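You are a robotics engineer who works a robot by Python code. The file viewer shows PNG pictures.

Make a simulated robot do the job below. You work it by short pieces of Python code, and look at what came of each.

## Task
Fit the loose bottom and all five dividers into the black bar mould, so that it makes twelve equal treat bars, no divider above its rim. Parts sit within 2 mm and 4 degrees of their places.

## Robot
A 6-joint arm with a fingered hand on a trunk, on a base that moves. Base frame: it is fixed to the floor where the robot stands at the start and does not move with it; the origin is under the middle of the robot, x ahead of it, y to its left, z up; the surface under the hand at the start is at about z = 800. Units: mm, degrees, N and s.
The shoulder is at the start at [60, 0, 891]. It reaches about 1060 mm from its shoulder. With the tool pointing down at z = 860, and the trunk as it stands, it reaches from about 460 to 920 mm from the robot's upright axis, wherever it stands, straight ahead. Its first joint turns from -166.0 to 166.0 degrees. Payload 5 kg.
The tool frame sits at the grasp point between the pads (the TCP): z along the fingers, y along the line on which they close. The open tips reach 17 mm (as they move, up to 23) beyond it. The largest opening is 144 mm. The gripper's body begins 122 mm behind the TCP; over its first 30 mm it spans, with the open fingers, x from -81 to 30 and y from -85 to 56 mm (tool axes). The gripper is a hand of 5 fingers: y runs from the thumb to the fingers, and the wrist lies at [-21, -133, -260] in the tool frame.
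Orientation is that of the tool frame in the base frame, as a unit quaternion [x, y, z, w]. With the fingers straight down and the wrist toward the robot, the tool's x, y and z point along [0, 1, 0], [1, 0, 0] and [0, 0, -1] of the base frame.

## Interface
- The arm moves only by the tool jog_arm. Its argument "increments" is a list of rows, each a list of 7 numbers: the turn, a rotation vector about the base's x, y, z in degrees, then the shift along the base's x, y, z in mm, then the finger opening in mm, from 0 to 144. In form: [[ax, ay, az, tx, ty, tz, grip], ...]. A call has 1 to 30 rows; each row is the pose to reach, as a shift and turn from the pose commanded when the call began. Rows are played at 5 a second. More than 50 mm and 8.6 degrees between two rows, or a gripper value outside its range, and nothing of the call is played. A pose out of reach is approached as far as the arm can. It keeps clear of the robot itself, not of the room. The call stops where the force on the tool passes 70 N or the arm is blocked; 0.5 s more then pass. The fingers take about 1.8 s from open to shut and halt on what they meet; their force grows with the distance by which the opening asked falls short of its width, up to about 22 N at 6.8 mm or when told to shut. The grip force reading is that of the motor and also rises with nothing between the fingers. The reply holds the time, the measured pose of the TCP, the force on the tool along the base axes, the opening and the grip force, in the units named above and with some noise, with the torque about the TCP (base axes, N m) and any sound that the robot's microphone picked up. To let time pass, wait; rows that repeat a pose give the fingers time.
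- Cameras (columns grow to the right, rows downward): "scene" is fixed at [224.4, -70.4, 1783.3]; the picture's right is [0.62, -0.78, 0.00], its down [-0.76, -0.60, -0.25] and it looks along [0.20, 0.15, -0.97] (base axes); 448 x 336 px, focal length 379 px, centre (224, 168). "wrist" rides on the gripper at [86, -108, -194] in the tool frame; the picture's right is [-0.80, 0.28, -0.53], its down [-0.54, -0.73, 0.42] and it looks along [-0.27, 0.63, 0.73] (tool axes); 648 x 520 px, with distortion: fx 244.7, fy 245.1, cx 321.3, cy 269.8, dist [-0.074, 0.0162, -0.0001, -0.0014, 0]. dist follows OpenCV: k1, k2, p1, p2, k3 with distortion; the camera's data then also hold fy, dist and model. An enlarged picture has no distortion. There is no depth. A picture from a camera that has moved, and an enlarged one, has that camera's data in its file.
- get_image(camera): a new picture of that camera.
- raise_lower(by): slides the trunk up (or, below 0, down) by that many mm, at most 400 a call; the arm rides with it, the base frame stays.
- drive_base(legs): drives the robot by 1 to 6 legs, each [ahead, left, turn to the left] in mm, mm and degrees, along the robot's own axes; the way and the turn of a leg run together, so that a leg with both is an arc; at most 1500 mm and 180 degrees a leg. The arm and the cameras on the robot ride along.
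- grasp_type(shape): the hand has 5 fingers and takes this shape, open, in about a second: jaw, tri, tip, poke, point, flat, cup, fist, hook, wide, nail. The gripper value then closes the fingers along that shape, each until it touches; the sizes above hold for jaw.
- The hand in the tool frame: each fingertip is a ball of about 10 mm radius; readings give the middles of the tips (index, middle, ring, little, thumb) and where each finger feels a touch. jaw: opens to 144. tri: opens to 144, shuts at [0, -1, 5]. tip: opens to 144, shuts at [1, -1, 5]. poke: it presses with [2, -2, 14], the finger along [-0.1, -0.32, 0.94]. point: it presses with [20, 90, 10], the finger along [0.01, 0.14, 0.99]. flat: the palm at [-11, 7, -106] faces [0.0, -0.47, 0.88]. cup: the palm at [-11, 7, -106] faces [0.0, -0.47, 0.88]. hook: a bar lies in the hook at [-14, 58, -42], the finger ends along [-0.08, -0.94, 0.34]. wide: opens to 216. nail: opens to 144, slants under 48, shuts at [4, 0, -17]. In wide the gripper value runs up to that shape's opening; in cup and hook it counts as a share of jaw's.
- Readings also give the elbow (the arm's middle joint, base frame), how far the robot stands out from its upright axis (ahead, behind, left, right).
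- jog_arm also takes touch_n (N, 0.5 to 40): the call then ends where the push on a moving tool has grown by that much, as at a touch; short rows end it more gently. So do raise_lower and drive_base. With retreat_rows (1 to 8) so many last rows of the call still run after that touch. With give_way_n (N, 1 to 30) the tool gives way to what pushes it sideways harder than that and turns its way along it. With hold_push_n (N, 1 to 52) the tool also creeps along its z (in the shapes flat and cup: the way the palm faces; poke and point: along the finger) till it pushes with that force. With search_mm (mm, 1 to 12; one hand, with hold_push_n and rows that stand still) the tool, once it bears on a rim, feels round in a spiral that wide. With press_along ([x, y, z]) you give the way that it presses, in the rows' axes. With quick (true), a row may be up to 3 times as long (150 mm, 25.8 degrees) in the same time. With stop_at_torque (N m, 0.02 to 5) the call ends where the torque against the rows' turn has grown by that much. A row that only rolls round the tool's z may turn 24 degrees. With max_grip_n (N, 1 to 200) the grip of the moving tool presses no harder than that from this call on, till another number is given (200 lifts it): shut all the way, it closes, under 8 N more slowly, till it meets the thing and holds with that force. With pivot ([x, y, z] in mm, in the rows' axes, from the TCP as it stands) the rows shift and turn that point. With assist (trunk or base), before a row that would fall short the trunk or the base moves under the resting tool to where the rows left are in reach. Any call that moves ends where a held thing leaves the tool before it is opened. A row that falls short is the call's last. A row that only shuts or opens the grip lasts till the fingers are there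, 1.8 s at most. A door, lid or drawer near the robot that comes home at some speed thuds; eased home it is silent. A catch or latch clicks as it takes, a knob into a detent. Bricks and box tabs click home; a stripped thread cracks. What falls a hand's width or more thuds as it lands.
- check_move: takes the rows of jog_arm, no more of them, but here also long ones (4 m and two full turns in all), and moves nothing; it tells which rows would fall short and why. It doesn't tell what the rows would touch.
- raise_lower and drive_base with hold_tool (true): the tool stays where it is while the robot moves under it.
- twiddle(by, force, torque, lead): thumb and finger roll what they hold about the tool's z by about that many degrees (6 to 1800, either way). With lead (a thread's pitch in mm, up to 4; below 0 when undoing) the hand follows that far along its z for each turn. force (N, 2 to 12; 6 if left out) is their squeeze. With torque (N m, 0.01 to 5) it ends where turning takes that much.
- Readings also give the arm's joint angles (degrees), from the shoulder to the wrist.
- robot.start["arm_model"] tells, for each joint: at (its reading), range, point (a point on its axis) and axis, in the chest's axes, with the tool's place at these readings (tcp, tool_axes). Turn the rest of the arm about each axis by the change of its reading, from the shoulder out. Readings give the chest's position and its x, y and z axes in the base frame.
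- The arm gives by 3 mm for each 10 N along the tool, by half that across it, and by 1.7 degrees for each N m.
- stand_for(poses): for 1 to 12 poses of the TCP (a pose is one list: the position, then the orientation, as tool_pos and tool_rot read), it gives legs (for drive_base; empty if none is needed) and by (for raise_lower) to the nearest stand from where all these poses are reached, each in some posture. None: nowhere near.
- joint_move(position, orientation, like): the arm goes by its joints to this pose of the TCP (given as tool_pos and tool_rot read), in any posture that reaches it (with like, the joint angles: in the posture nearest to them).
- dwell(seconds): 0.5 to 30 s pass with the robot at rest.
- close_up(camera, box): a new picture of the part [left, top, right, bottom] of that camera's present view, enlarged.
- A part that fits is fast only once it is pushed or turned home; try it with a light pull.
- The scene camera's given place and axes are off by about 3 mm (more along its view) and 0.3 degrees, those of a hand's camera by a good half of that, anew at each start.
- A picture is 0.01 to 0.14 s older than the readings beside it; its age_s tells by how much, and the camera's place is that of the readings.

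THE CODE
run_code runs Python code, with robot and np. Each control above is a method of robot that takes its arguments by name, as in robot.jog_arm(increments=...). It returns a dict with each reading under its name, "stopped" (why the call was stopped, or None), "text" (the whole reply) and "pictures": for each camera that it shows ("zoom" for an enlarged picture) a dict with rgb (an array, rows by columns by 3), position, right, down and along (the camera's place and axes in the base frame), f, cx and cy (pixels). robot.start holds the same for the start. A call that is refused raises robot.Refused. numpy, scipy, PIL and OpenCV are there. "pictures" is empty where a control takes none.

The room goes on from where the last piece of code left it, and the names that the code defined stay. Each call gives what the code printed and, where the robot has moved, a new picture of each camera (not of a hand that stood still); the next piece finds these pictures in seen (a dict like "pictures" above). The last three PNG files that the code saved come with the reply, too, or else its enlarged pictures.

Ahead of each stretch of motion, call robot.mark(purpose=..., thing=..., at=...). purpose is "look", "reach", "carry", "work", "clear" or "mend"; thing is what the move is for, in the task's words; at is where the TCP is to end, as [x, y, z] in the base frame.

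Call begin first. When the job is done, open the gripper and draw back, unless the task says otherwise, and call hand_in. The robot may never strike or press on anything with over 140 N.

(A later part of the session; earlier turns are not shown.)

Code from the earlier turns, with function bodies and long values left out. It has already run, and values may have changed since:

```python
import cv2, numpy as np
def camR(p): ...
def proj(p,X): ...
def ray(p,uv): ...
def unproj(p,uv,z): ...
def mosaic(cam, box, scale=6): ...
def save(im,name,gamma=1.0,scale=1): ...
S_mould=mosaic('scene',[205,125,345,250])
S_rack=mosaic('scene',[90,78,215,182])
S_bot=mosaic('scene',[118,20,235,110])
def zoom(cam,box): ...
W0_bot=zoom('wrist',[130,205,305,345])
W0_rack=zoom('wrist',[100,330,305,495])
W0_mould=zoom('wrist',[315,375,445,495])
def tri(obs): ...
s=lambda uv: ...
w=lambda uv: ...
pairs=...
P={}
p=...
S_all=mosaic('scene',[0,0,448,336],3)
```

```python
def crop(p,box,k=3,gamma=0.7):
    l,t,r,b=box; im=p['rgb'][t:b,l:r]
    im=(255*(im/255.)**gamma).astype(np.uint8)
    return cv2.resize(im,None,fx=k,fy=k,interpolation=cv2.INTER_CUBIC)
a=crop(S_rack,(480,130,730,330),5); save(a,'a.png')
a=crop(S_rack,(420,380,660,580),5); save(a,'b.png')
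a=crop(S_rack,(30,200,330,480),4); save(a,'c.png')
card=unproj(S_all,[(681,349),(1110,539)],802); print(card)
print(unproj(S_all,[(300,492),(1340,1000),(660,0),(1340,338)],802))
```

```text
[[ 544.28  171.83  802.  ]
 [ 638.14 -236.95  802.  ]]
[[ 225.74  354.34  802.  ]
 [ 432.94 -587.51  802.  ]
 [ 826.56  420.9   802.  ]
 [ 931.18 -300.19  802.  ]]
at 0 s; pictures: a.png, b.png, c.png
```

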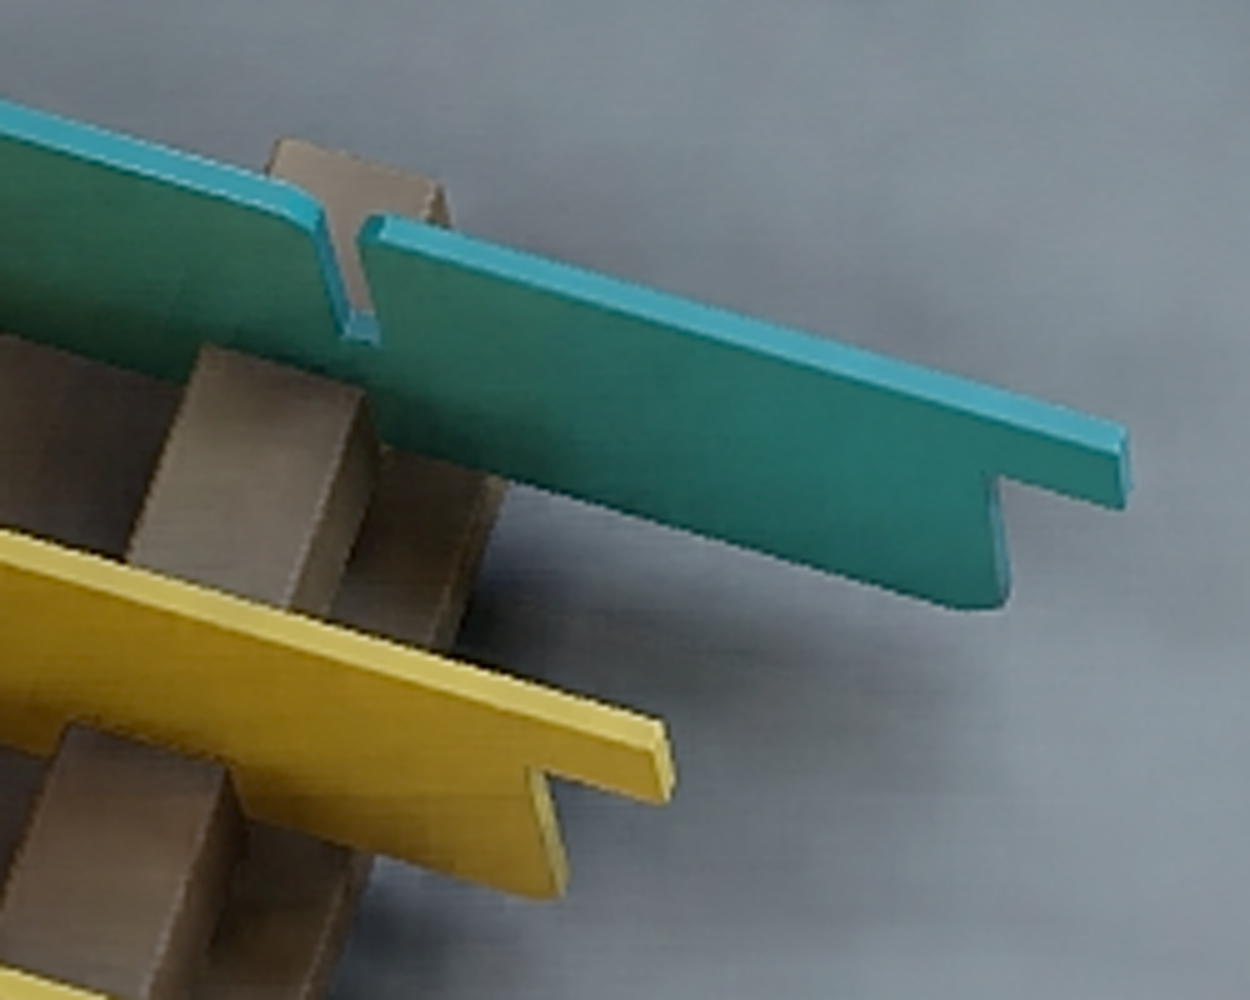

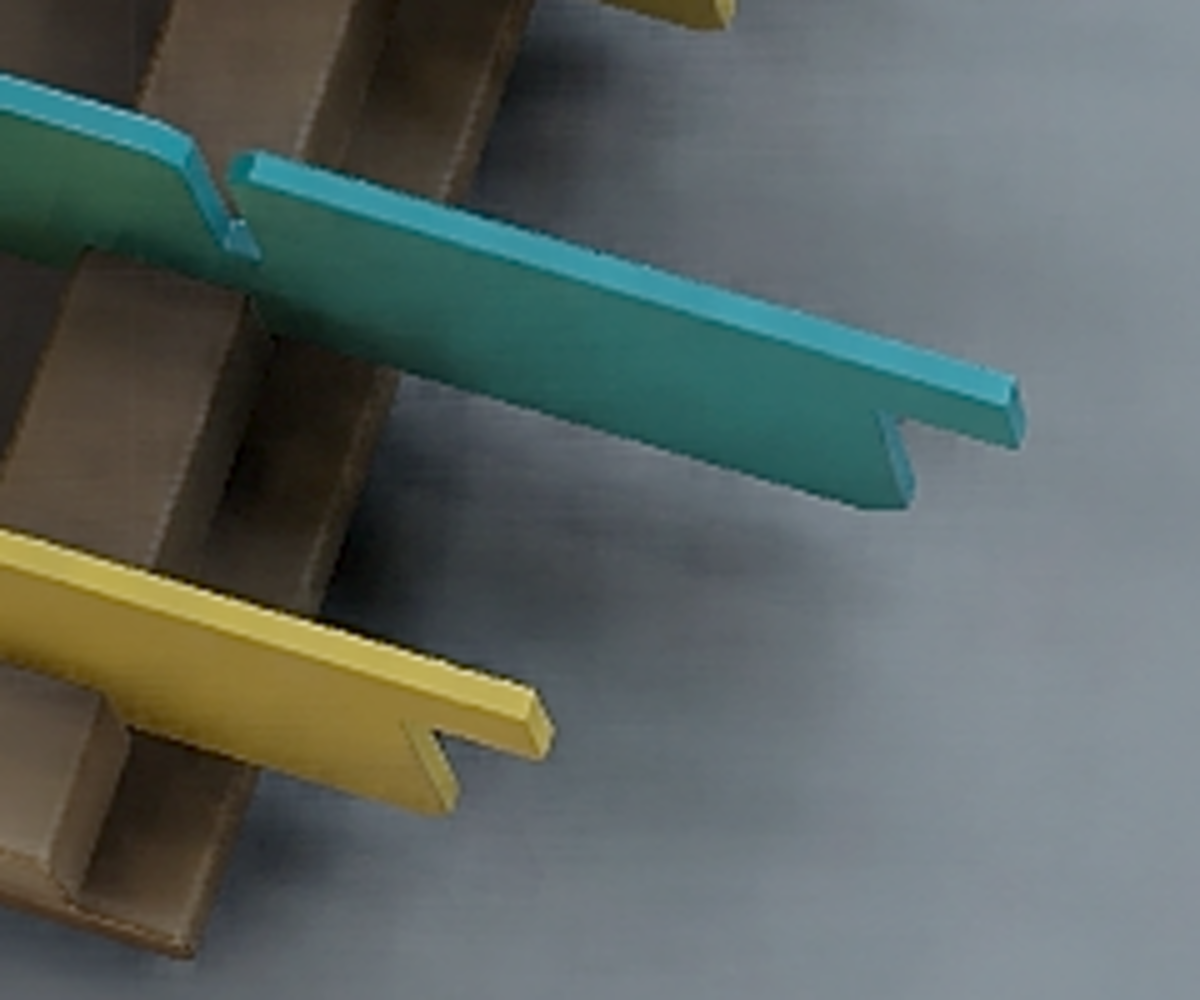

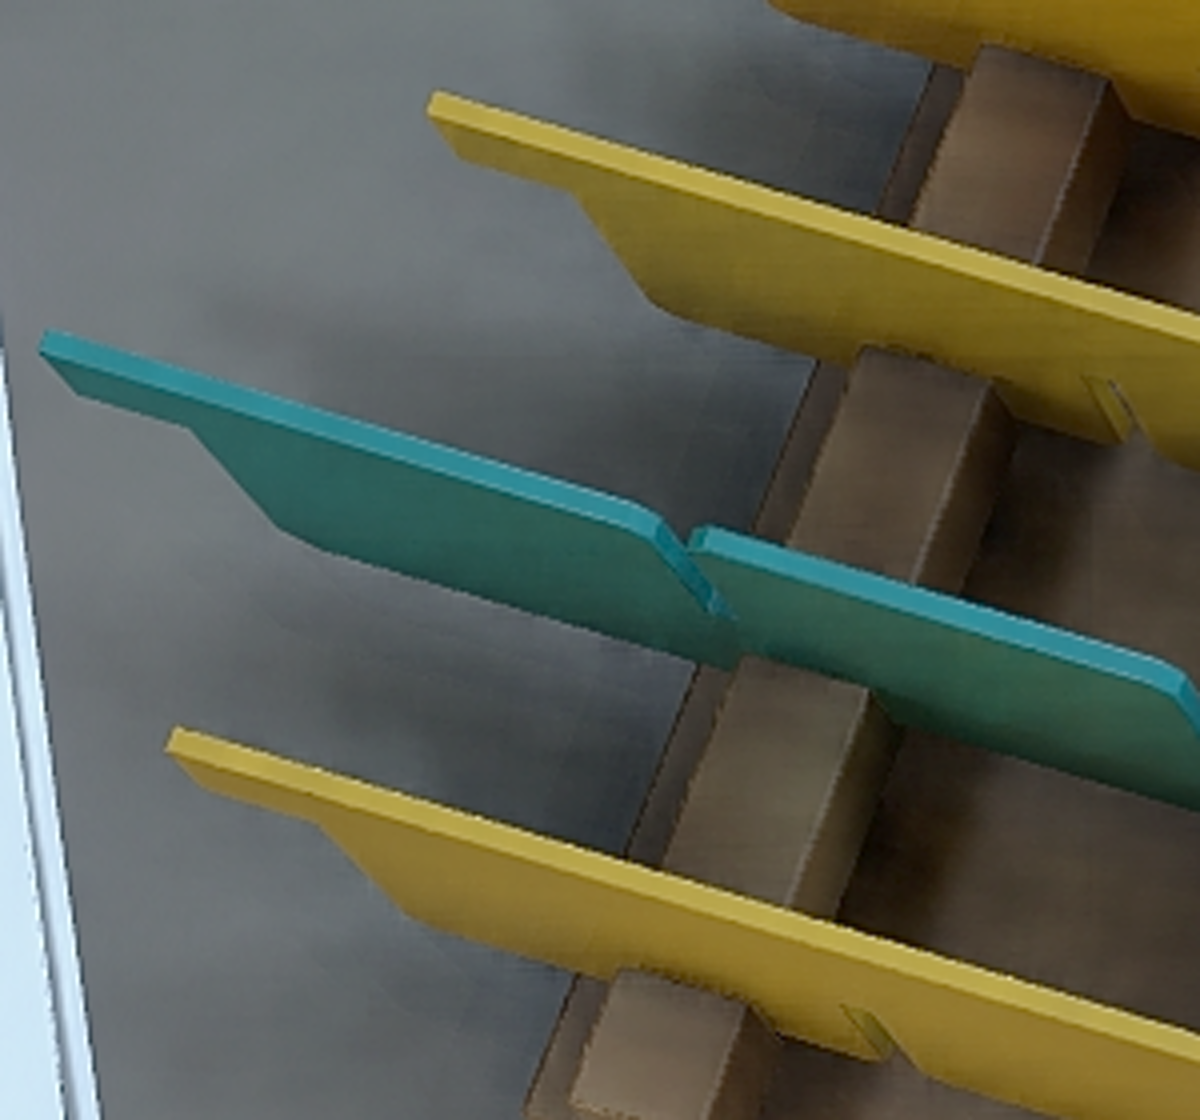

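```python
import time
from scipy.optimize import least_squares
from scipy.ndimage import map_coordinates, gaussian_filter
def ortho(R):
    U,_,Vt=np.linalg.svd(R); return U@Vt
def look(cam,X,half,scale=6,up=None,maxpx=1300):
    """virtual pinhole view aimed at X, filled from enlarged tiles. half=(hw,hh) in mm at X"""
    base=robot.get_image(camera=cam)['pictures'][cam]
    H,W=base['rgb'].shape[:2]; C=np.array(base['position'],float); R0=ortho(camR(base))
    al=np.array(X,float)-C; D=np.linalg.norm(al); al/=D
    dn=R0[1] if up is None else -np.array(up,float)
    rt=np.cross(dn,al); rt/=np.linalg.norm(rt); dn=np.cross(al,rt)
    f=base['f']*scale
    if np.isscalar(half): half=(half,half)
    f=min(f,maxpx/2*D/max(half)); scale=f/base['f']
    w,h=int(2*half[0]*f/D),int(2*half[1]*f/D)
    out=dict(position=C,right=rt,down=dn,along=al,f=f,cx=w/2,cy=h/2,R0=R0,cam=cam)
    g=np.array([[x,y] for x in np.linspace(0,w,15) for y in np.linspace(0,h,15)])
    d=ray(out,g); ok=d@R0[2]>0.35
    uv=proj(base,C+d[ok]*100); 
    l,t=np.maximum(uv.min(0)-2,0); r,b=np.minimum(uv.max(0)+2,[W,H])
    tw,th=W/scale,H/scale
    nx=max(1,int(np.ceil((r-l-tw)/(tw*.9)))+1); ny=max(1,int(np.ceil((b-t-th)/(th*.9)))+1)
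    xs=np.linspace(l,r-tw,nx) if nx>1 else [(l+r-tw)/2]; ys=np.linspace(t,b-th,ny) if ny>1 else [(t+b-th)/2]
    Ko=np.array([[f,0,w/2-.5],[0,f,h/2-.5],[0,0,1]]); acc=np.zeros((h,w,3),np.float32); wt=np.zeros((h,w),np.float32)
    for y in ys:
        for x in xs:
            x=min(max(x,0),W-tw); y=min(max(y,0),H-th)
            z=zoom(cam,[x,y,x+tw,y+th])
            Kz=np.array([[z['f'],0,z['cx']-.5],[0,z.get('fy',z['f']),z['cy']-.5],[0,0,1]])
            Hm=Ko@camR(out)@ortho(camR(z)).T@np.linalg.inv(Kz)
            im=cv2.warpPerspective(z['rgb'].astype(np.float32),Hm,(w,h),flags=cv2.INTER_LINEAR,borderMode=cv2.BORDER_REPLICATE)
            hh,ww=z['rgb'].shape[:2]
            m=np.minimum.outer(np.minimum(np.arange(hh),np.arange(hh)[::-1]),np.minimum(np.arange(ww),np.arange(ww)[::-1])).astype(np.float32)
            m=cv2.warpPerspective(np.minimum(m,30),Hm,(w,h),flags=cv2.INTER_LINEAR)
            acc+=im*m[...,None]; wt+=m
    out['rgb']=(acc/np.maximum(wt,1e-6)[...,None]).clip(0,255).astype(np.uint8)
    return out
t0=time.time()
V={}
V['s_mould']=look('scene',[455,-50,830],(165,145))
V['s_rack']=look('scene',[380,305,835],(170,130))
V['s_bot']=look('scene',[600,380,810],(150,130))
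V['w_mould']=look('wrist',[455,-50,830],(135,140),up=[1,0.3,0])
V['w_rack']=look('wrist',[380,305,840],(160,125),up=[1,0.3,0])
V['w_bot']=look('wrist',[591,405,820],(155,120),up=[1,0.3,0])
for k in V: V[k]['pose']=0
print(time.time()-t0,{k:v['rgb'].shape for k,v in V.items()})
for i,k in enumerate(['w_mould','w_rack','w_bot']): save(V[k],'abc'[i]+'.png',0.7)
```

```text
21.258056640625 {'s_mould': (672, 765, 3), 's_rack': (573, 749, 3), 's_bot': (520, 600, 3), 'w_mould': (639, 616, 3), 'w_rack': (797, 1021, 3), 'w_bot': (659, 851, 3)}
at 0 s; pictures: a.png, b.png, c.png
```

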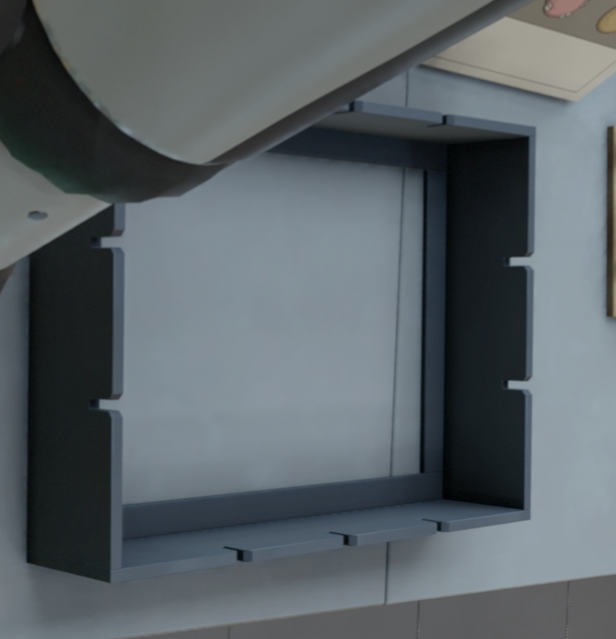

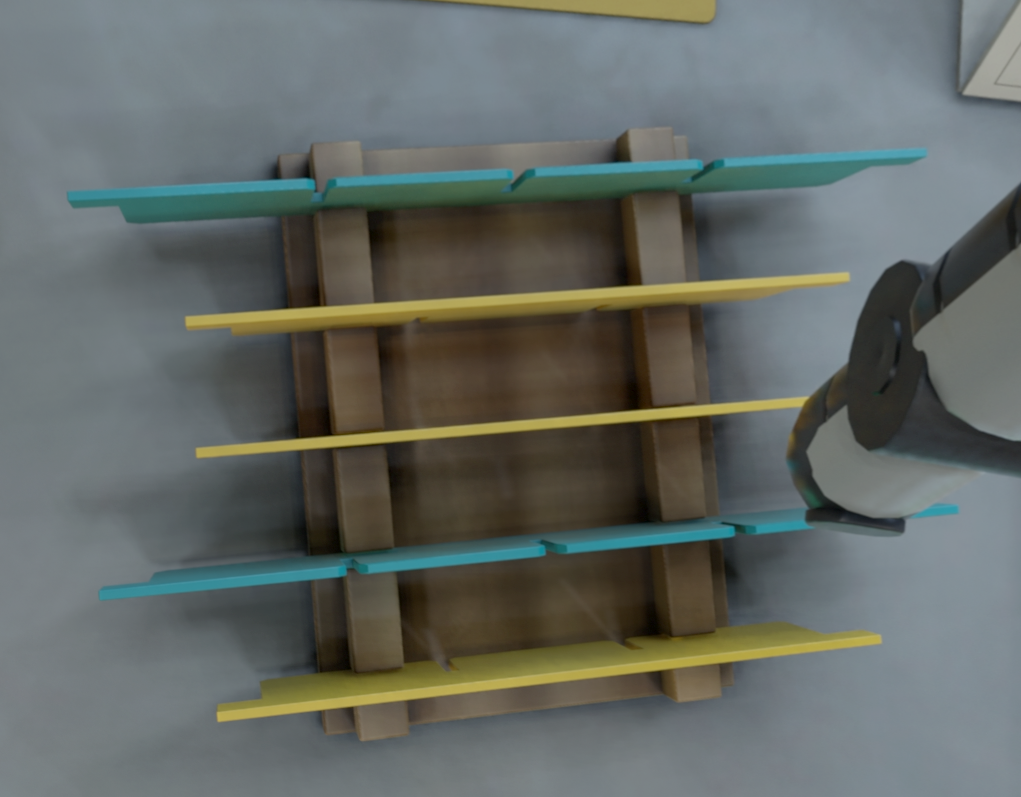

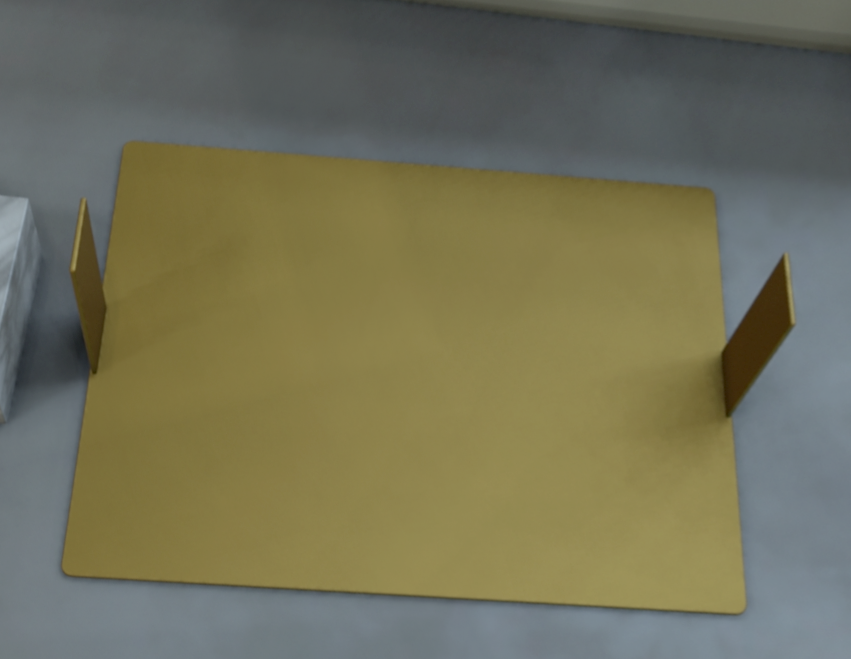

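```python
src=r'''
import numpy as np, cv2
from scipy.spatial.transform import Rotation as Rot
from scipy.optimize import least_squares
from scipy.ndimage import map_coordinates, gaussian_filter
EX,EY,EZ=np.eye(3)
def rv(v): return Rot.from_rotvec(np.radians(v)).as_matrix()
def rz(a): return rv([0,0,a])
def prism(poly,o,e1,e2,t,use=True):
    return dict(poly=np.array(poly,float),o=np.array(o,float),e1=np.array(e1,float),e2=np.array(e2,float),n=np.cross(e1,e2),t=t,use=use)
def xf(pr,R,T):
    return [dict(p,o=R@p['o']+T,e1=R@p['e1'],e2=R@p['e2'],n=R@p['n']) for p in pr]
def notch_top(cs,w,d,c,ch,H):
    out=[]
    for s in sorted(cs,reverse=True):
        out+=[(s+w/2+c,H),(s+w/2,H-ch),(s+w/2,H-d),(s-w/2,H-d),(s-w/2,H-ch),(s-w/2-c,H)]
    return out
def mould_local(G):
    L,W,t,H=G['mL'],G['mW'],G['mt'],G['mH']; pr=[]
    for sg in (1,-1):
        pr.append(prism([(-L/2,0),(L/2,0),(L/2,H)]+notch_top([-G['pu'],0,G['pu']],G['nw'],G['nd'],G['nc'],G['nch'],H)+[(-L/2,H)],[0,sg*(W-t)/2,0],EX,EZ,t))
        a=W/2-t
        pr.append(prism([(-a,0),(a,0),(a,H)]+notch_top([-G['pv']/2,G['pv']/2],G['nw'],G['nd'],G['nc'],G['nch'],H)+[(-a,H)],[sg*(L-t)/2,0,0],EY,EZ,t))
        b=L/2-t; lw=G['lw']
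        pr.append(prism([(-b,-lw/2),(b,-lw/2),(b,lw/2),(-b,lw/2)],[0,sg*(a-lw/2),G['lt']/2],EX,EY,G['lt']))
        pr.append(prism([(-lw/2,-a+lw),(lw/2,-a+lw),(lw/2,a-lw),(-lw/2,a-lw)],[sg*(b-lw/2),0,G['lt']/2],EX,EY,G['lt']))
    return pr
def div_local(G,kind):
    # origin: middle of the top edge; x along, z up
    L,B=(G['TL'],G['TB']) if kind=='T' else (G['YL'],G['YB'])
    H,e,c,ch=G['dH'],G['de'],G['dc'],G['dch']; w,sc,sch=G['sw'],G['sc'],G['sch']
    poly=[(-B/2+c,-H)]
    if kind=='Y':
        d=G['Yd']
        for s in (-G['pv']/2,G['pv']/2):
            poly+=[(s-w/2-sc,-H),(s-w/2,-H+sch),(s-w/2,-H+d),(s+w/2,-H+d),(s+w/2,-H+sch),(s+w/2+sc,-H)]
    poly+=[(B/2-c,-H),(B/2,-H+ch),(B/2,-e),(L/2,-e),(L/2,0)]
    if kind=='T': poly+=notch_top([-G['pu'],0,G['pu']],w,G['Td'],sc,sch,0)
    poly+=[(-L/2,0),(-L/2,-e),(-B/2,-e),(-B/2,-H+ch)]
    return [prism(poly,[0,0,0],EX,EZ,G['dt'])]
def bot_local(G):
    L,W,t,r=G['bL'],G['bW'],G['bt'],G['br']; poly=[]
    for (sx,sy,a0) in ((1,-1,-90),(1,1,0),(-1,1,90),(-1,-1,180)):
        for a in (0,30,60,90):
            poly.append((sx*(L/2-r)+r*np.cos(np.radians(a0+a)),sy*(W/2-r)+r*np.sin(np.radians(a0+a))))
    pr=[prism(poly,[0,0,t/2],EX,EY,t)]
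    for sg in (1,-1):
        pr.append(prism([(-G['tw']/2,t),(G['tw']/2,t),(G['tw']/2,G['tH']),(-G['tw']/2,G['tH'])],[sg*G['tu'],0,0],EY,EZ,G['tt']))
    return pr
def rack_local(G):
    pr=[]
    for sg in (1,-1):
        for a,b in G['_blocks']:
            pr.append(prism([(-8.5,a),(8.5,a),(8.5,b),(-8.5,b)],[sg*G['_ru'],0,G['_rh']/2],EX,EY,G['_rh'],use=False))
    return pr
def pose_of(G,n):
    return rz(G[n+'.a'])@rv([G.get(n+'.rx',0),G.get(n+'.ry',0),0]),np.array([G[n+'.x'],G[n+'.y'],G[n+'.z']+G['zt']])
def build(G,n):
    k=n[0]
    loc={'M':mould_local,'B':bot_local,'R':rack_local}[k](G) if k in 'MBR' else div_local(G,k)
    return xf(loc,*pose_of(G,n))
def edges(prs):
    A=[];B=[];N1=[];N2=[];U=[]
    for p in prs:
        P=p['o']+p['poly'][:,:1]*p['e1']+p['poly'][:,1:]*p['e2']; Q=np.roll(P,-1,0); h=p['n']*p['t']/2
        d=Q-P; sn=np.cross(d,p['n']); sn/=np.linalg.norm(sn,axis=1,keepdims=True)+1e-9; nn=np.tile(p['n'],(len(P),1))
        A+=[P+h,P-h,P-h];B+=[Q+h,Q-h,P+h];N1+=[nn,-nn,sn];N2+=[sn,sn,np.roll(sn,1,0)];U+=[p['use']]*(3*len(P))
    return np.vstack(A),np.vstack(B),np.vstack(N1),np.vstack(N2),np.array(U)
def occluded(X,C,prs,eps=0.25):
    occ=np.zeros(len(X),bool); D=C-X; D/=np.linalg.norm(D,axis=1,keepdims=True)
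    for p in prs:
        lo=p['poly'].min(0)-1; sz=((p['poly'].max(0)+1-lo)*5).astype(int)
        m=np.zeros((sz[1],sz[0]),np.uint8); cv2.fillPoly(m,[np.round((p['poly']-lo)*5).astype(np.int32)],1); m=cv2.erode(m,np.ones((5,5),np.uint8))
        E=np.array([p['e1'],p['e2'],p['n']]); x=(X-p['o'])@E.T; d=D@E.T; d=np.where(np.abs(d)<1e-6,1e-6,d)
        h=max(p['t']/2-eps,0.05); bl=np.r_[lo,-h]; bh=np.r_[lo+sz/5,h]
        t1=(bl-x)/d; t2=(bh-x)/d; ta=np.maximum(np.minimum(t1,t2).max(1),0); tb=np.maximum(t1,t2).min(1)
        idx=np.where(tb>ta)[0]
        for f in np.linspace(0.02,0.98,9):
            q=x[idx]+d[idx]*(ta[idx]+f*(tb[idx]-ta[idx]))[:,None]
            ij=np.clip(np.round((q[:,:2]-lo)*5).astype(int),0,sz-1)
            occ[idx]|=m[ij[:,1],ij[:,0]]>0
    return occ
def cam_true(G,v):
    c=v['cam'][0]; R0=v['R0']
    d=np.array([G[c+'c.'+k] for k in 'xyz']); r=np.array([G[c+'c.r'+k] for k in 'xyz'])
    C=v['position']+R0.T@d; Re=rv(R0.T@r)
    pk='p%s.'%v.get('pose')
    if c=='w' and pk+'x' in G:
        C=C+np.array([G[pk+k] for k in 'xyz']); Re=rv([G[pk+'r'+k] for k in 'xyz'])@Re
    return C,np.array([v['right'],v['down'],v['along']])@Re.T
def pj(G,v,X):
    C,R=cam_true(G,v); c=(np.atleast_2d(X)-C)@R.T; z=np.maximum(c[:,2],1e-3)
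    return np.c_[v['f']*c[:,0]/z+v['cx']-.5,v['f']*c[:,1]/z+v['cy']-.5]
def rayG(G,v,uv):
    C,R=cam_true(G,v); uv=np.atleast_2d(np.array(uv,float))
    d=np.c_[(uv[:,0]+.5-v['cx'])/v['f'],(uv[:,1]+.5-v['cy'])/v['f'],np.ones(len(uv))]@R
    return C,d/np.linalg.norm(d,axis=1,keepdims=True)
def unpj(G,v,uv,z):
    C,d=rayG(G,v,uv); return C+d*((z-C[2])/d[:,2])[:,None]
def samples(G,v,n,others,step=7):
    prs=build(G,n); A,B,N1,N2,U=edges(prs); C,R=cam_true(G,v)
    M=(A+B)/2; d=C-M
    vis=(((N1*d).sum(1)>0)|((N2*d).sum(1)>0))&U&((A-C)@R[2]>20)&((B-C)@R[2]>20)
    a,b=pj(G,v,A),pj(G,v,B); ln=np.linalg.norm(b-a,axis=1); ei=[];fr=[]
    for i in np.where(vis&(ln>5))[0]:
        k=int(min(max(1,(ln[i]-6)//step+1),150)); m=min(0.5,4/ln[i])
        f=np.linspace(m,1-m,k) if k>1 else [0.5]
        ei+=[i]*k; fr+=list(f)
    ei=np.array(ei,int);fr=np.array(fr)
    if len(ei)==0: return ei,fr,np.zeros((0,2)),np.zeros((0,2))
    X=A[ei]+(B-A)[ei]*fr[:,None]; allp=prs+[p for o in others if o!=n for p in build(G,o)]
    uv=pj(G,v,X); h,w=v['rgb'].shape[:2]
    ok=~occluded(X,C,allp)&(uv[:,0]>6)&(uv[:,1]>6)&(uv[:,0]<w-7)&(uv[:,1]<h-7)
    for poly in v.get('mask',[]):
        pl=np.array(poly,np.float32); ok&=np.array([cv2.pointPolygonTest(pl,(float(x),float(y)),False)<0 for x,y in uv])
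    t=(b-a)[ei]/ln[ei][:,None]
    return ei[ok],fr[ok],uv[ok],t[ok]
def measure(G,v,n,others,rng,thr=1.6):
    ei,fr,uv,t=samples(G,v,n,others)
    if len(ei)==0: return None
    if '_f' not in v: v['_f']=gaussian_filter(255*(v['rgb']/255.)**0.8,(0.6,0.6,0))
    nr=np.c_[-t[:,1],t[:,0]]; ss=np.arange(-rng-1,rng+1.01,0.25); prof=0
    for o in (-2,-1,0,1,2):
        q=uv[:,None,:]+nr[:,None,:]*ss[None,:,None]+t[:,None,:]*o
        prof=prof+np.stack([map_coordinates(v['_f'][...,c],[q[...,1],q[...,0]],order=1,mode='nearest') for c in range(3)],-1)/5
    g=np.linalg.norm(prof[:,6:]-prof[:,:-6],axis=2)/1.5; s2=ss[3:-3]
    pk=np.zeros_like(g,bool); pk[:,1:-1]=(g[:,1:-1]>=g[:,:-2])&(g[:,1:-1]>g[:,2:])
    sc=np.where(pk&(g>thr),np.sqrt(g)*np.exp(-0.5*(s2/(0.7*rng))**2),0); j=sc.argmax(1); I=np.arange(len(j)); ok=sc[I,j]>0
    j=np.clip(j,1,g.shape[1]-2); den=g[I,j-1]-2*g[I,j]+g[I,j+1]; off=s2[j]+0.25*np.clip(0.5*(g[I,j-1]-g[I,j+1])/np.where(np.abs(den)<1e-9,-1,den),-1,1)
    # drop samples that have another model edge, parallel, right beside them
    dd=uv[None]-uv[:,None]; dn=np.abs((dd*nr[:,None]).sum(2)); dt=np.abs((dd*t[:,None]).sum(2)); par=np.abs(t@t.T)>0.8
    near=(par&(dt<5)&(dn>0.8)&(dn<v.get('sep',2.5))&(ei[None]!=ei[:,None])).any(1)
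    ok&=~near
    wt=np.clip(g[I,j]/6,0.3,1)/np.sqrt(np.maximum(np.bincount(ei)[ei]/8,1))
    return dict(v=v,n=n,ei=ei[ok],fr=fr[ok],nr=nr[ok],q=(uv+nr*off[:,None])[ok],w=wt[ok],tot=len(ok))
def resid(G,m,cache):
    if m['n'] not in cache: cache[m['n']]=edges(build(G,m['n']))[:2]
    A,B=cache[m['n']]; X=A[m['ei']]+(B-A)[m['ei']]*m['fr'][:,None]
    return ((pj(G,m['v'],X)-m['q'])*m['nr']).sum(1)
def fit(G,jobs,free,prior={},rngs=(6,4,3,2),verbose=True,extra=None,sig=0.6):
    """jobs: (view,[objects to fit],[occluders]); prior: name->(value,sigma)"""
    G=dict(G)
    for rng in rngs:
        ms=[measure(G,v,n,list(ns)+list(oc),rng) for v,ns,oc in jobs for n in ns]; ms=[m for m in ms if m and len(m['ei'])]
        x0=np.array([G[k] for k in free],float); cs=max(0.6,rng/4)
        def fun(x):
            H=dict(G); H.update(zip(free,x)); cache={}; r=[]
            for m in ms:
                e=resid(H,m,cache); r.append(m['w']*np.sign(e)*cs*np.sqrt(np.log1p((e/cs)**2))/sig)
            r.append([(H[k]-a)/b for k,(a,b) in prior.items() if k in free]); r.append((x-x0)/10)
            if extra: r.append(extra(H))
            return np.concatenate(r)
        def jac(x):
            f0=fun(x); return np.stack([(fun(x+0.003*e)-f0)/0.003 for e in np.eye(len(x))],1)
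        s=least_squares(fun,x0,jac,max_nfev=8); G.update(zip(free,s.x))
    sd=np.sqrt(np.diag(np.linalg.inv(s.jac.T@s.jac)))
    if verbose:
        cache={}
        print(' | '.join('%s/%s %d/%d med %.2f'%(m['v']['cam'][0],m['n'],len(m['ei']),m['tot'],np.median(np.abs(resid(G,m,cache)))) for m in ms))
        print(', '.join('%s=%.2f(%.2f)'%(k,G[k],e) for k,e in zip(free,sd)))
    return G
def overlay(G,v,names,k=1.5,gamma=0.7,box=None,col=(255,40,40)):
    im=(255*(v['rgb']/255.)**gamma).astype(np.uint8); l=t=0
    if box: l,t,r,b=box; im=im[t:b,l:r]
    im=cv2.resize(im,None,fx=k,fy=k,interpolation=cv2.INTER_CUBIC)
    for n in names:
        ei,fr,uv,tt=samples(G,v,n,names,step=4)
        for q in uv: cv2.circle(im,tuple(np.round(((q-[l,t]+.5)*k-.5)*16).astype(int).tolist()),14,col,-1,cv2.LINE_AA,4)
    return im
'''
open('fitlib.txt','w').write(src); exec(src)
G=dict(zt=802.,mL=250,mW=190,mt=5,mH=54,pu=60,pv=60,nw=5.5,nd=14,nc=2,nch=2.5,lw=14,lt=2,
 TL=263,TB=238,YL=203,YB=178,dH=50,de=14,dc=5,dch=5,sw=5.5,sc=2.5,sch=3,Yd=26,Td=26,dt=4,
 bL=238,bW=178,bt=2,br=4,tw=28,tH=75,tu=117.5,tt=2,_ru=48,_rh=26,_blocks=[(-93,-78),(-73,-40),(-35,-2.5),(2.5,35),(40,73),(78,93)])
for c in 'sw':
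    for k in ['x','y','z','rx','ry','rz']: G[c+'c.'+k]=0.
def setpose(G,n,x,y,z,a,rx=0.,ry=0.): G.update({n+'.x':x,n+'.y':y,n+'.z':z,n+'.a':a,n+'.rx':rx,n+'.ry':ry})
# first guess from the hand-picked points
for v,cam in ((S_mould,'scene'),(S_rack,'scene'),(S_bot,'scene'),(W0_mould,'wrist'),(W0_rack,'wrist'),(W0_bot,'wrist')):
    v['cam']=cam; v['R0']=ortho(camR(v)); v['pose']=0
setpose(G,'M',455,-50,0,-74.7); setpose(G,'B',591,405,0,-74.8)
for n,(a,b) in dict(T1=('T1_L','T1_R'),Y1=('Y1_L','Y1_R'),T2=('T2_L','T2_R'),Y3=('Y3_L','Y3_R')).items():
    c=(P[a]+P[b])/2; setpose(G,n,c[0],c[1],57,-68.5)
setpose(G,'Y2',376.7,296.3,57,-68.5); setpose(G,'R',376.7,296.3,0,-68.5)
def loc(n,H):
    h=H['mH']; L=H['mL']/2; W=H['mW']/2; t=H['mt']; lw=H['lw']
    D={'m_nl':('M',[-L,-W,h]),'m_nr':('M',[L,-W,h]),'m_fr':('M',[L,W,h]),'m_nl_bot':('M',[-L,-W,0]),'m_ledge_nr':('M',[L-t-lw,-W+t+lw,H['lt']]),'m_ledge_fr':('M',[L-t-lw,W-t-lw,H['lt']]),
     'tabR_tf':('B',[H['tu'],H['tw']/2,H['tH']]),'tabR_tn':('B',[H['tu'],-H['tw']/2,H['tH']]),'tabR_bn':('B',[H['tu'],-H['tw']/2,2]),'b_fr':('B',[H['bL']/2,H['bW']/2,2]),'b_nr':('B',[H['bL']/2,-H['bW']/2,1])}
    if n in D: o,x=D[n]
    else: o=n[:2]; x=[(1 if n[-1]=='R' else -1)*H[n[0]+'L']/2,0,0]
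    R,T=pose_of(H,o); return R@np.array(x,float)+T
camprior={}
for k,sg in zip('xyz',(3,3,5)): camprior['sc.'+k]=(0,sg); camprior['wc.'+k]=(0,sg*.57)
for k in 'xyz': camprior['sc.r'+k]=(0,.3); camprior['wc.r'+k]=(0,.17)
DV=['T1','Y1','Y2','T2','Y3']
free=list(camprior)+['zt','mL','mW','mH','lw','tH','tw','TL','YL','bW']+[n+'.'+k for n in ['M','B'] for k in 'xya']+[n+'.'+k for n in DV for k in 'xyza' if n+'.'+k!='Y2.a']
def fun(x):
    H=dict(G);H.update(zip(free,x));r=[]
    for k,(a,ua,b,ub) in pairs.items():
        X=loc(k,H); r+=list(pj(H,a,X)[0]-s(ua))+list((pj(H,b,X)[0]-w(ub))*1.2)
    R,T=pose_of(H,'B'); r+=list(pj(H,W0_bot,R@[-H['tu'],H['tw']/2,H['tH']]+T)[0]-w((281,206)))+list(pj(H,W0_bot,R@[-H['tu'],-H['tw']/2,H['tH']]+T)[0]-w((232,297)))
    return np.r_[r,[(H[k]-a)/b for k,(a,b) in camprior.items()]]
sol=least_squares(fun,[G[k] for k in free]); G.update(zip(free,sol.x))
print(np.sqrt(np.mean(sol.fun**2)),', '.join('%s=%.2f'%(k,G[k]) for k in free))
save(overlay(G,V['s_mould'],['M']),'a.png'); save(overlay(G,V['s_rack'],DV+['R']),'b.png'); save(overlay(G,V['s_bot'],['B']),'c.png')
```

```text
0.47134378502551366 sc.x=-1.46, wc.x=0.25, sc.y=2.00, wc.y=-0.63, sc.z=-0.73, wc.z=1.21, sc.rx=-0.03, wc.rx=0.05, sc.ry=-0.03, wc.ry=-0.09, sc.rz=-0.36, wc.rz=0.16, zt=799.70, mL=250.58, mW=189.94, mH=54.81, lw=13.99, tH=77.63, tw=27.22, TL=265.07, YL=205.48, bW=177.82, M.x=455.03, M.y=-50.12, M.a=-74.38, B.x=587.68, B.y=405.31, B.a=-74.85, T1.x=446.28, T1.y=325.32, T1.z=56.56, T1.a=-68.52, Y1.x=410.78, Y1.y=311.35, Y1.z=57.07, Y1.a=-68.37, Y2.x=375.32, Y2.y=297.22, Y2.z=56.75, T2.x=339.85, T2.y=283.38, T2.z=56.77, T2.a=-68.48, Y3.x=304.34, Y3.y=269.23, Y3.z=56.83, Y3.a=-68.51
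at 0 s; pictures: a.png, b.png, c.png
```

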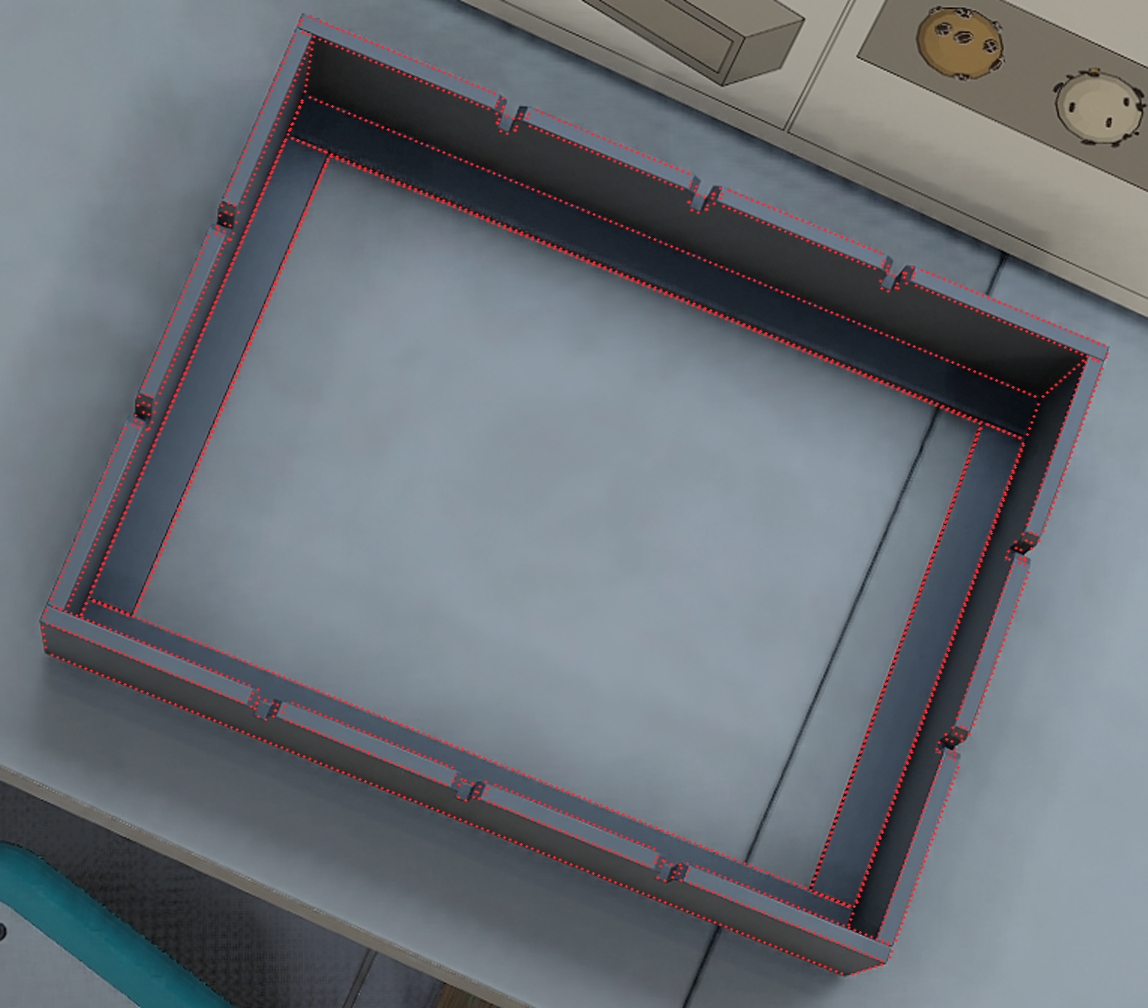

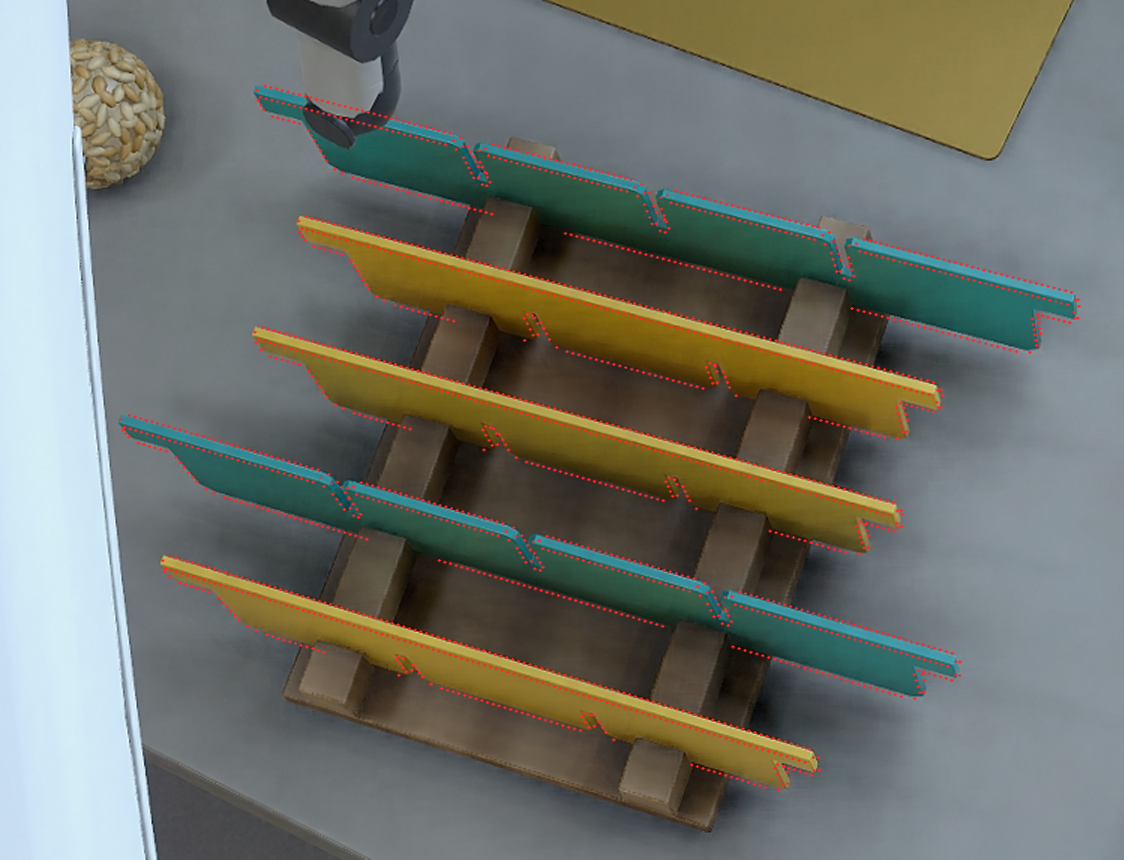

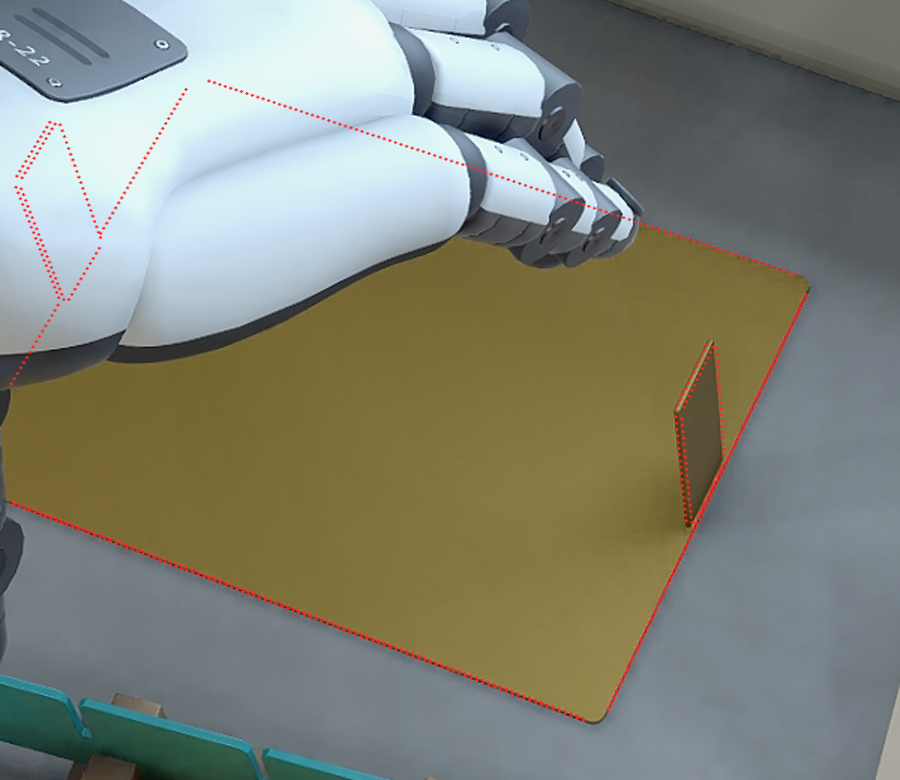

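```python
V['s_bot']['mask']=[[(0,0),(432,0),(432,170),(310,170),(100,250),(0,270)]]
V['s_rack']['mask']=[[(195,0),(275,0),(272,85),(225,104),(198,85)]]
V['w_mould']['mask']=[[(0,0),(560,0),(225,170),(125,212),(0,290)]]
V['w_rack']['mask']=[[(1021,150),(860,270),(780,430),(800,540),(910,542),(1021,440)]]
setpose(G,'R',375.3,297.3,0,-68.5); G['dH']=48; G['dt']=3.5
jobs0=[(V['s_mould'],['M'],[]),(V['w_mould'],['M'],[]),(V['s_rack'],DV,['R']),(V['w_rack'],DV,['R']),(V['s_bot'],['B'],[]),(V['w_bot'],['B'],[])]
dims=['mL','mW','mt','mH','pu','pv','nw','nd','lw','lt','TL','TB','YL','YB','dH','de','dc','dch','sw','Yd','Td','dt','bL','bW','tw','tH','tu','tt']
free=list(camprior)+['zt']+dims+[n+'.'+k for n in ['M','B'] for k in 'xya']+[n+'.'+k for n in DV for k in ['x','y','z','a','rx']]
pr=dict(camprior); pr.update({n+'.rx':(0,1.5) for n in DV})
t0=time.time()
G1=fit(G,jobs0,free,pr,rngs=(4,3,2.5,2))
print(time.time()-t0)
save(overlay(G1,V['s_rack'],DV+['R'],k=3.5,box=(400,130,740,540)),'a.png'); save(overlay(G1,V['w_mould'],['M'],k=2,gamma=.5),'b.png'); save(overlay(G1,V['w_bot'],['B']),'c.png')
```

```text
s/M 1152/1411 med 0.44 | w/M 738/920 med 0.43 | s/T1 237/252 med 0.26 | s/Y1 192/203 med 0.15 | s/Y2 189/198 med 0.10 | s/T2 262/273 med 0.14 | s/Y3 198/201 med 0.15 | w/T1 363/375 med 0.24 | w/Y1 270/276 med 0.22 | w/Y2 244/244 med 0.22 | w/T2 301/309 med 0.27 | w/Y3 275/284 med 0.15 | s/B 43/275 med 0.52 | w/B 303/533 med 0.18
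sc.x=-0.64(1.76), wc.x=2.90(1.49), sc.y=6.83(1.66), wc.y=-3.36(1.39), sc.z=5.57(3.18), wc.z=11.38(1.95), sc.rx=0.48(0.02), wc.rx=0.10(0.04), sc.ry=0.45(0.02), wc.ry=0.30(0.04), sc.rz=0.04(0.07), wc.rz=0.62(0.06), zt=795.42(3.21), mL=250.71(1.23), mW=190.76(0.94), mt=4.81(0.04), mH=54.77(0.31), pu=60.23(0.30), pv=60.18(0.30), nw=4.21(0.08), nd=14.23(0.21), lw=14.33(0.09), lt=2.72(0.17), TL=265.51(1.32), TB=239.10(1.18), YL=205.31(1.02), YB=179.12(0.89), dH=49.03(0.31), de=12.87(0.17), dc=4.67(1.49), dch=3.43(1.08), sw=4.00(0.07), Yd=25.14(0.49), Td=25.43(0.31), dt=2.91(0.03), bL=238.39(1.18), bW=179.93(0.92), tw=27.44(0.25), tH=78.14(0.42), tu=117.40(0.58), tt=1.31(0.07), M.x=463.54(1.57), M.y=-54.06(2.15), M.a=-74.94(0.07), B.x=600.03(1.93), B.y=400.29(1.55), B.a=-75.35(0.08), T1.x=457.96(1.56), T1.y=321.53(1.41), T1.z=57.03(0.37), T1.a=-68.97(0.07), T1.rx=0.25(0.09), Y1.x=422.43(1.51), Y1.y=307.67(1.40), Y1.z=56.73(0.39), Y1.a=-68.95(0.07), Y1.rx=0.31(0.08), Y2.x=386.78(1.47), Y2.y=294.05(1.39), Y2.z=56.14(0.39), Y2.a=-68.94(0.07), Y2.rx=0.51(0.07), T2.x=351.04(1.46), T2.y=280.33(1.38), T2.z=56.43(0.35), T2.a=-68.96(0.07), T2.rx=0.46(0.07), Y3.x=315.41(1.47), Y3.y=266.67(1.38), Y3.z=56.19(0.37), Y3.a=-69.00(0.07), Y3.rx=0.46(0.06)
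7.425230026245117
at 0 s; pictures: a.png, b.png, c.png
```

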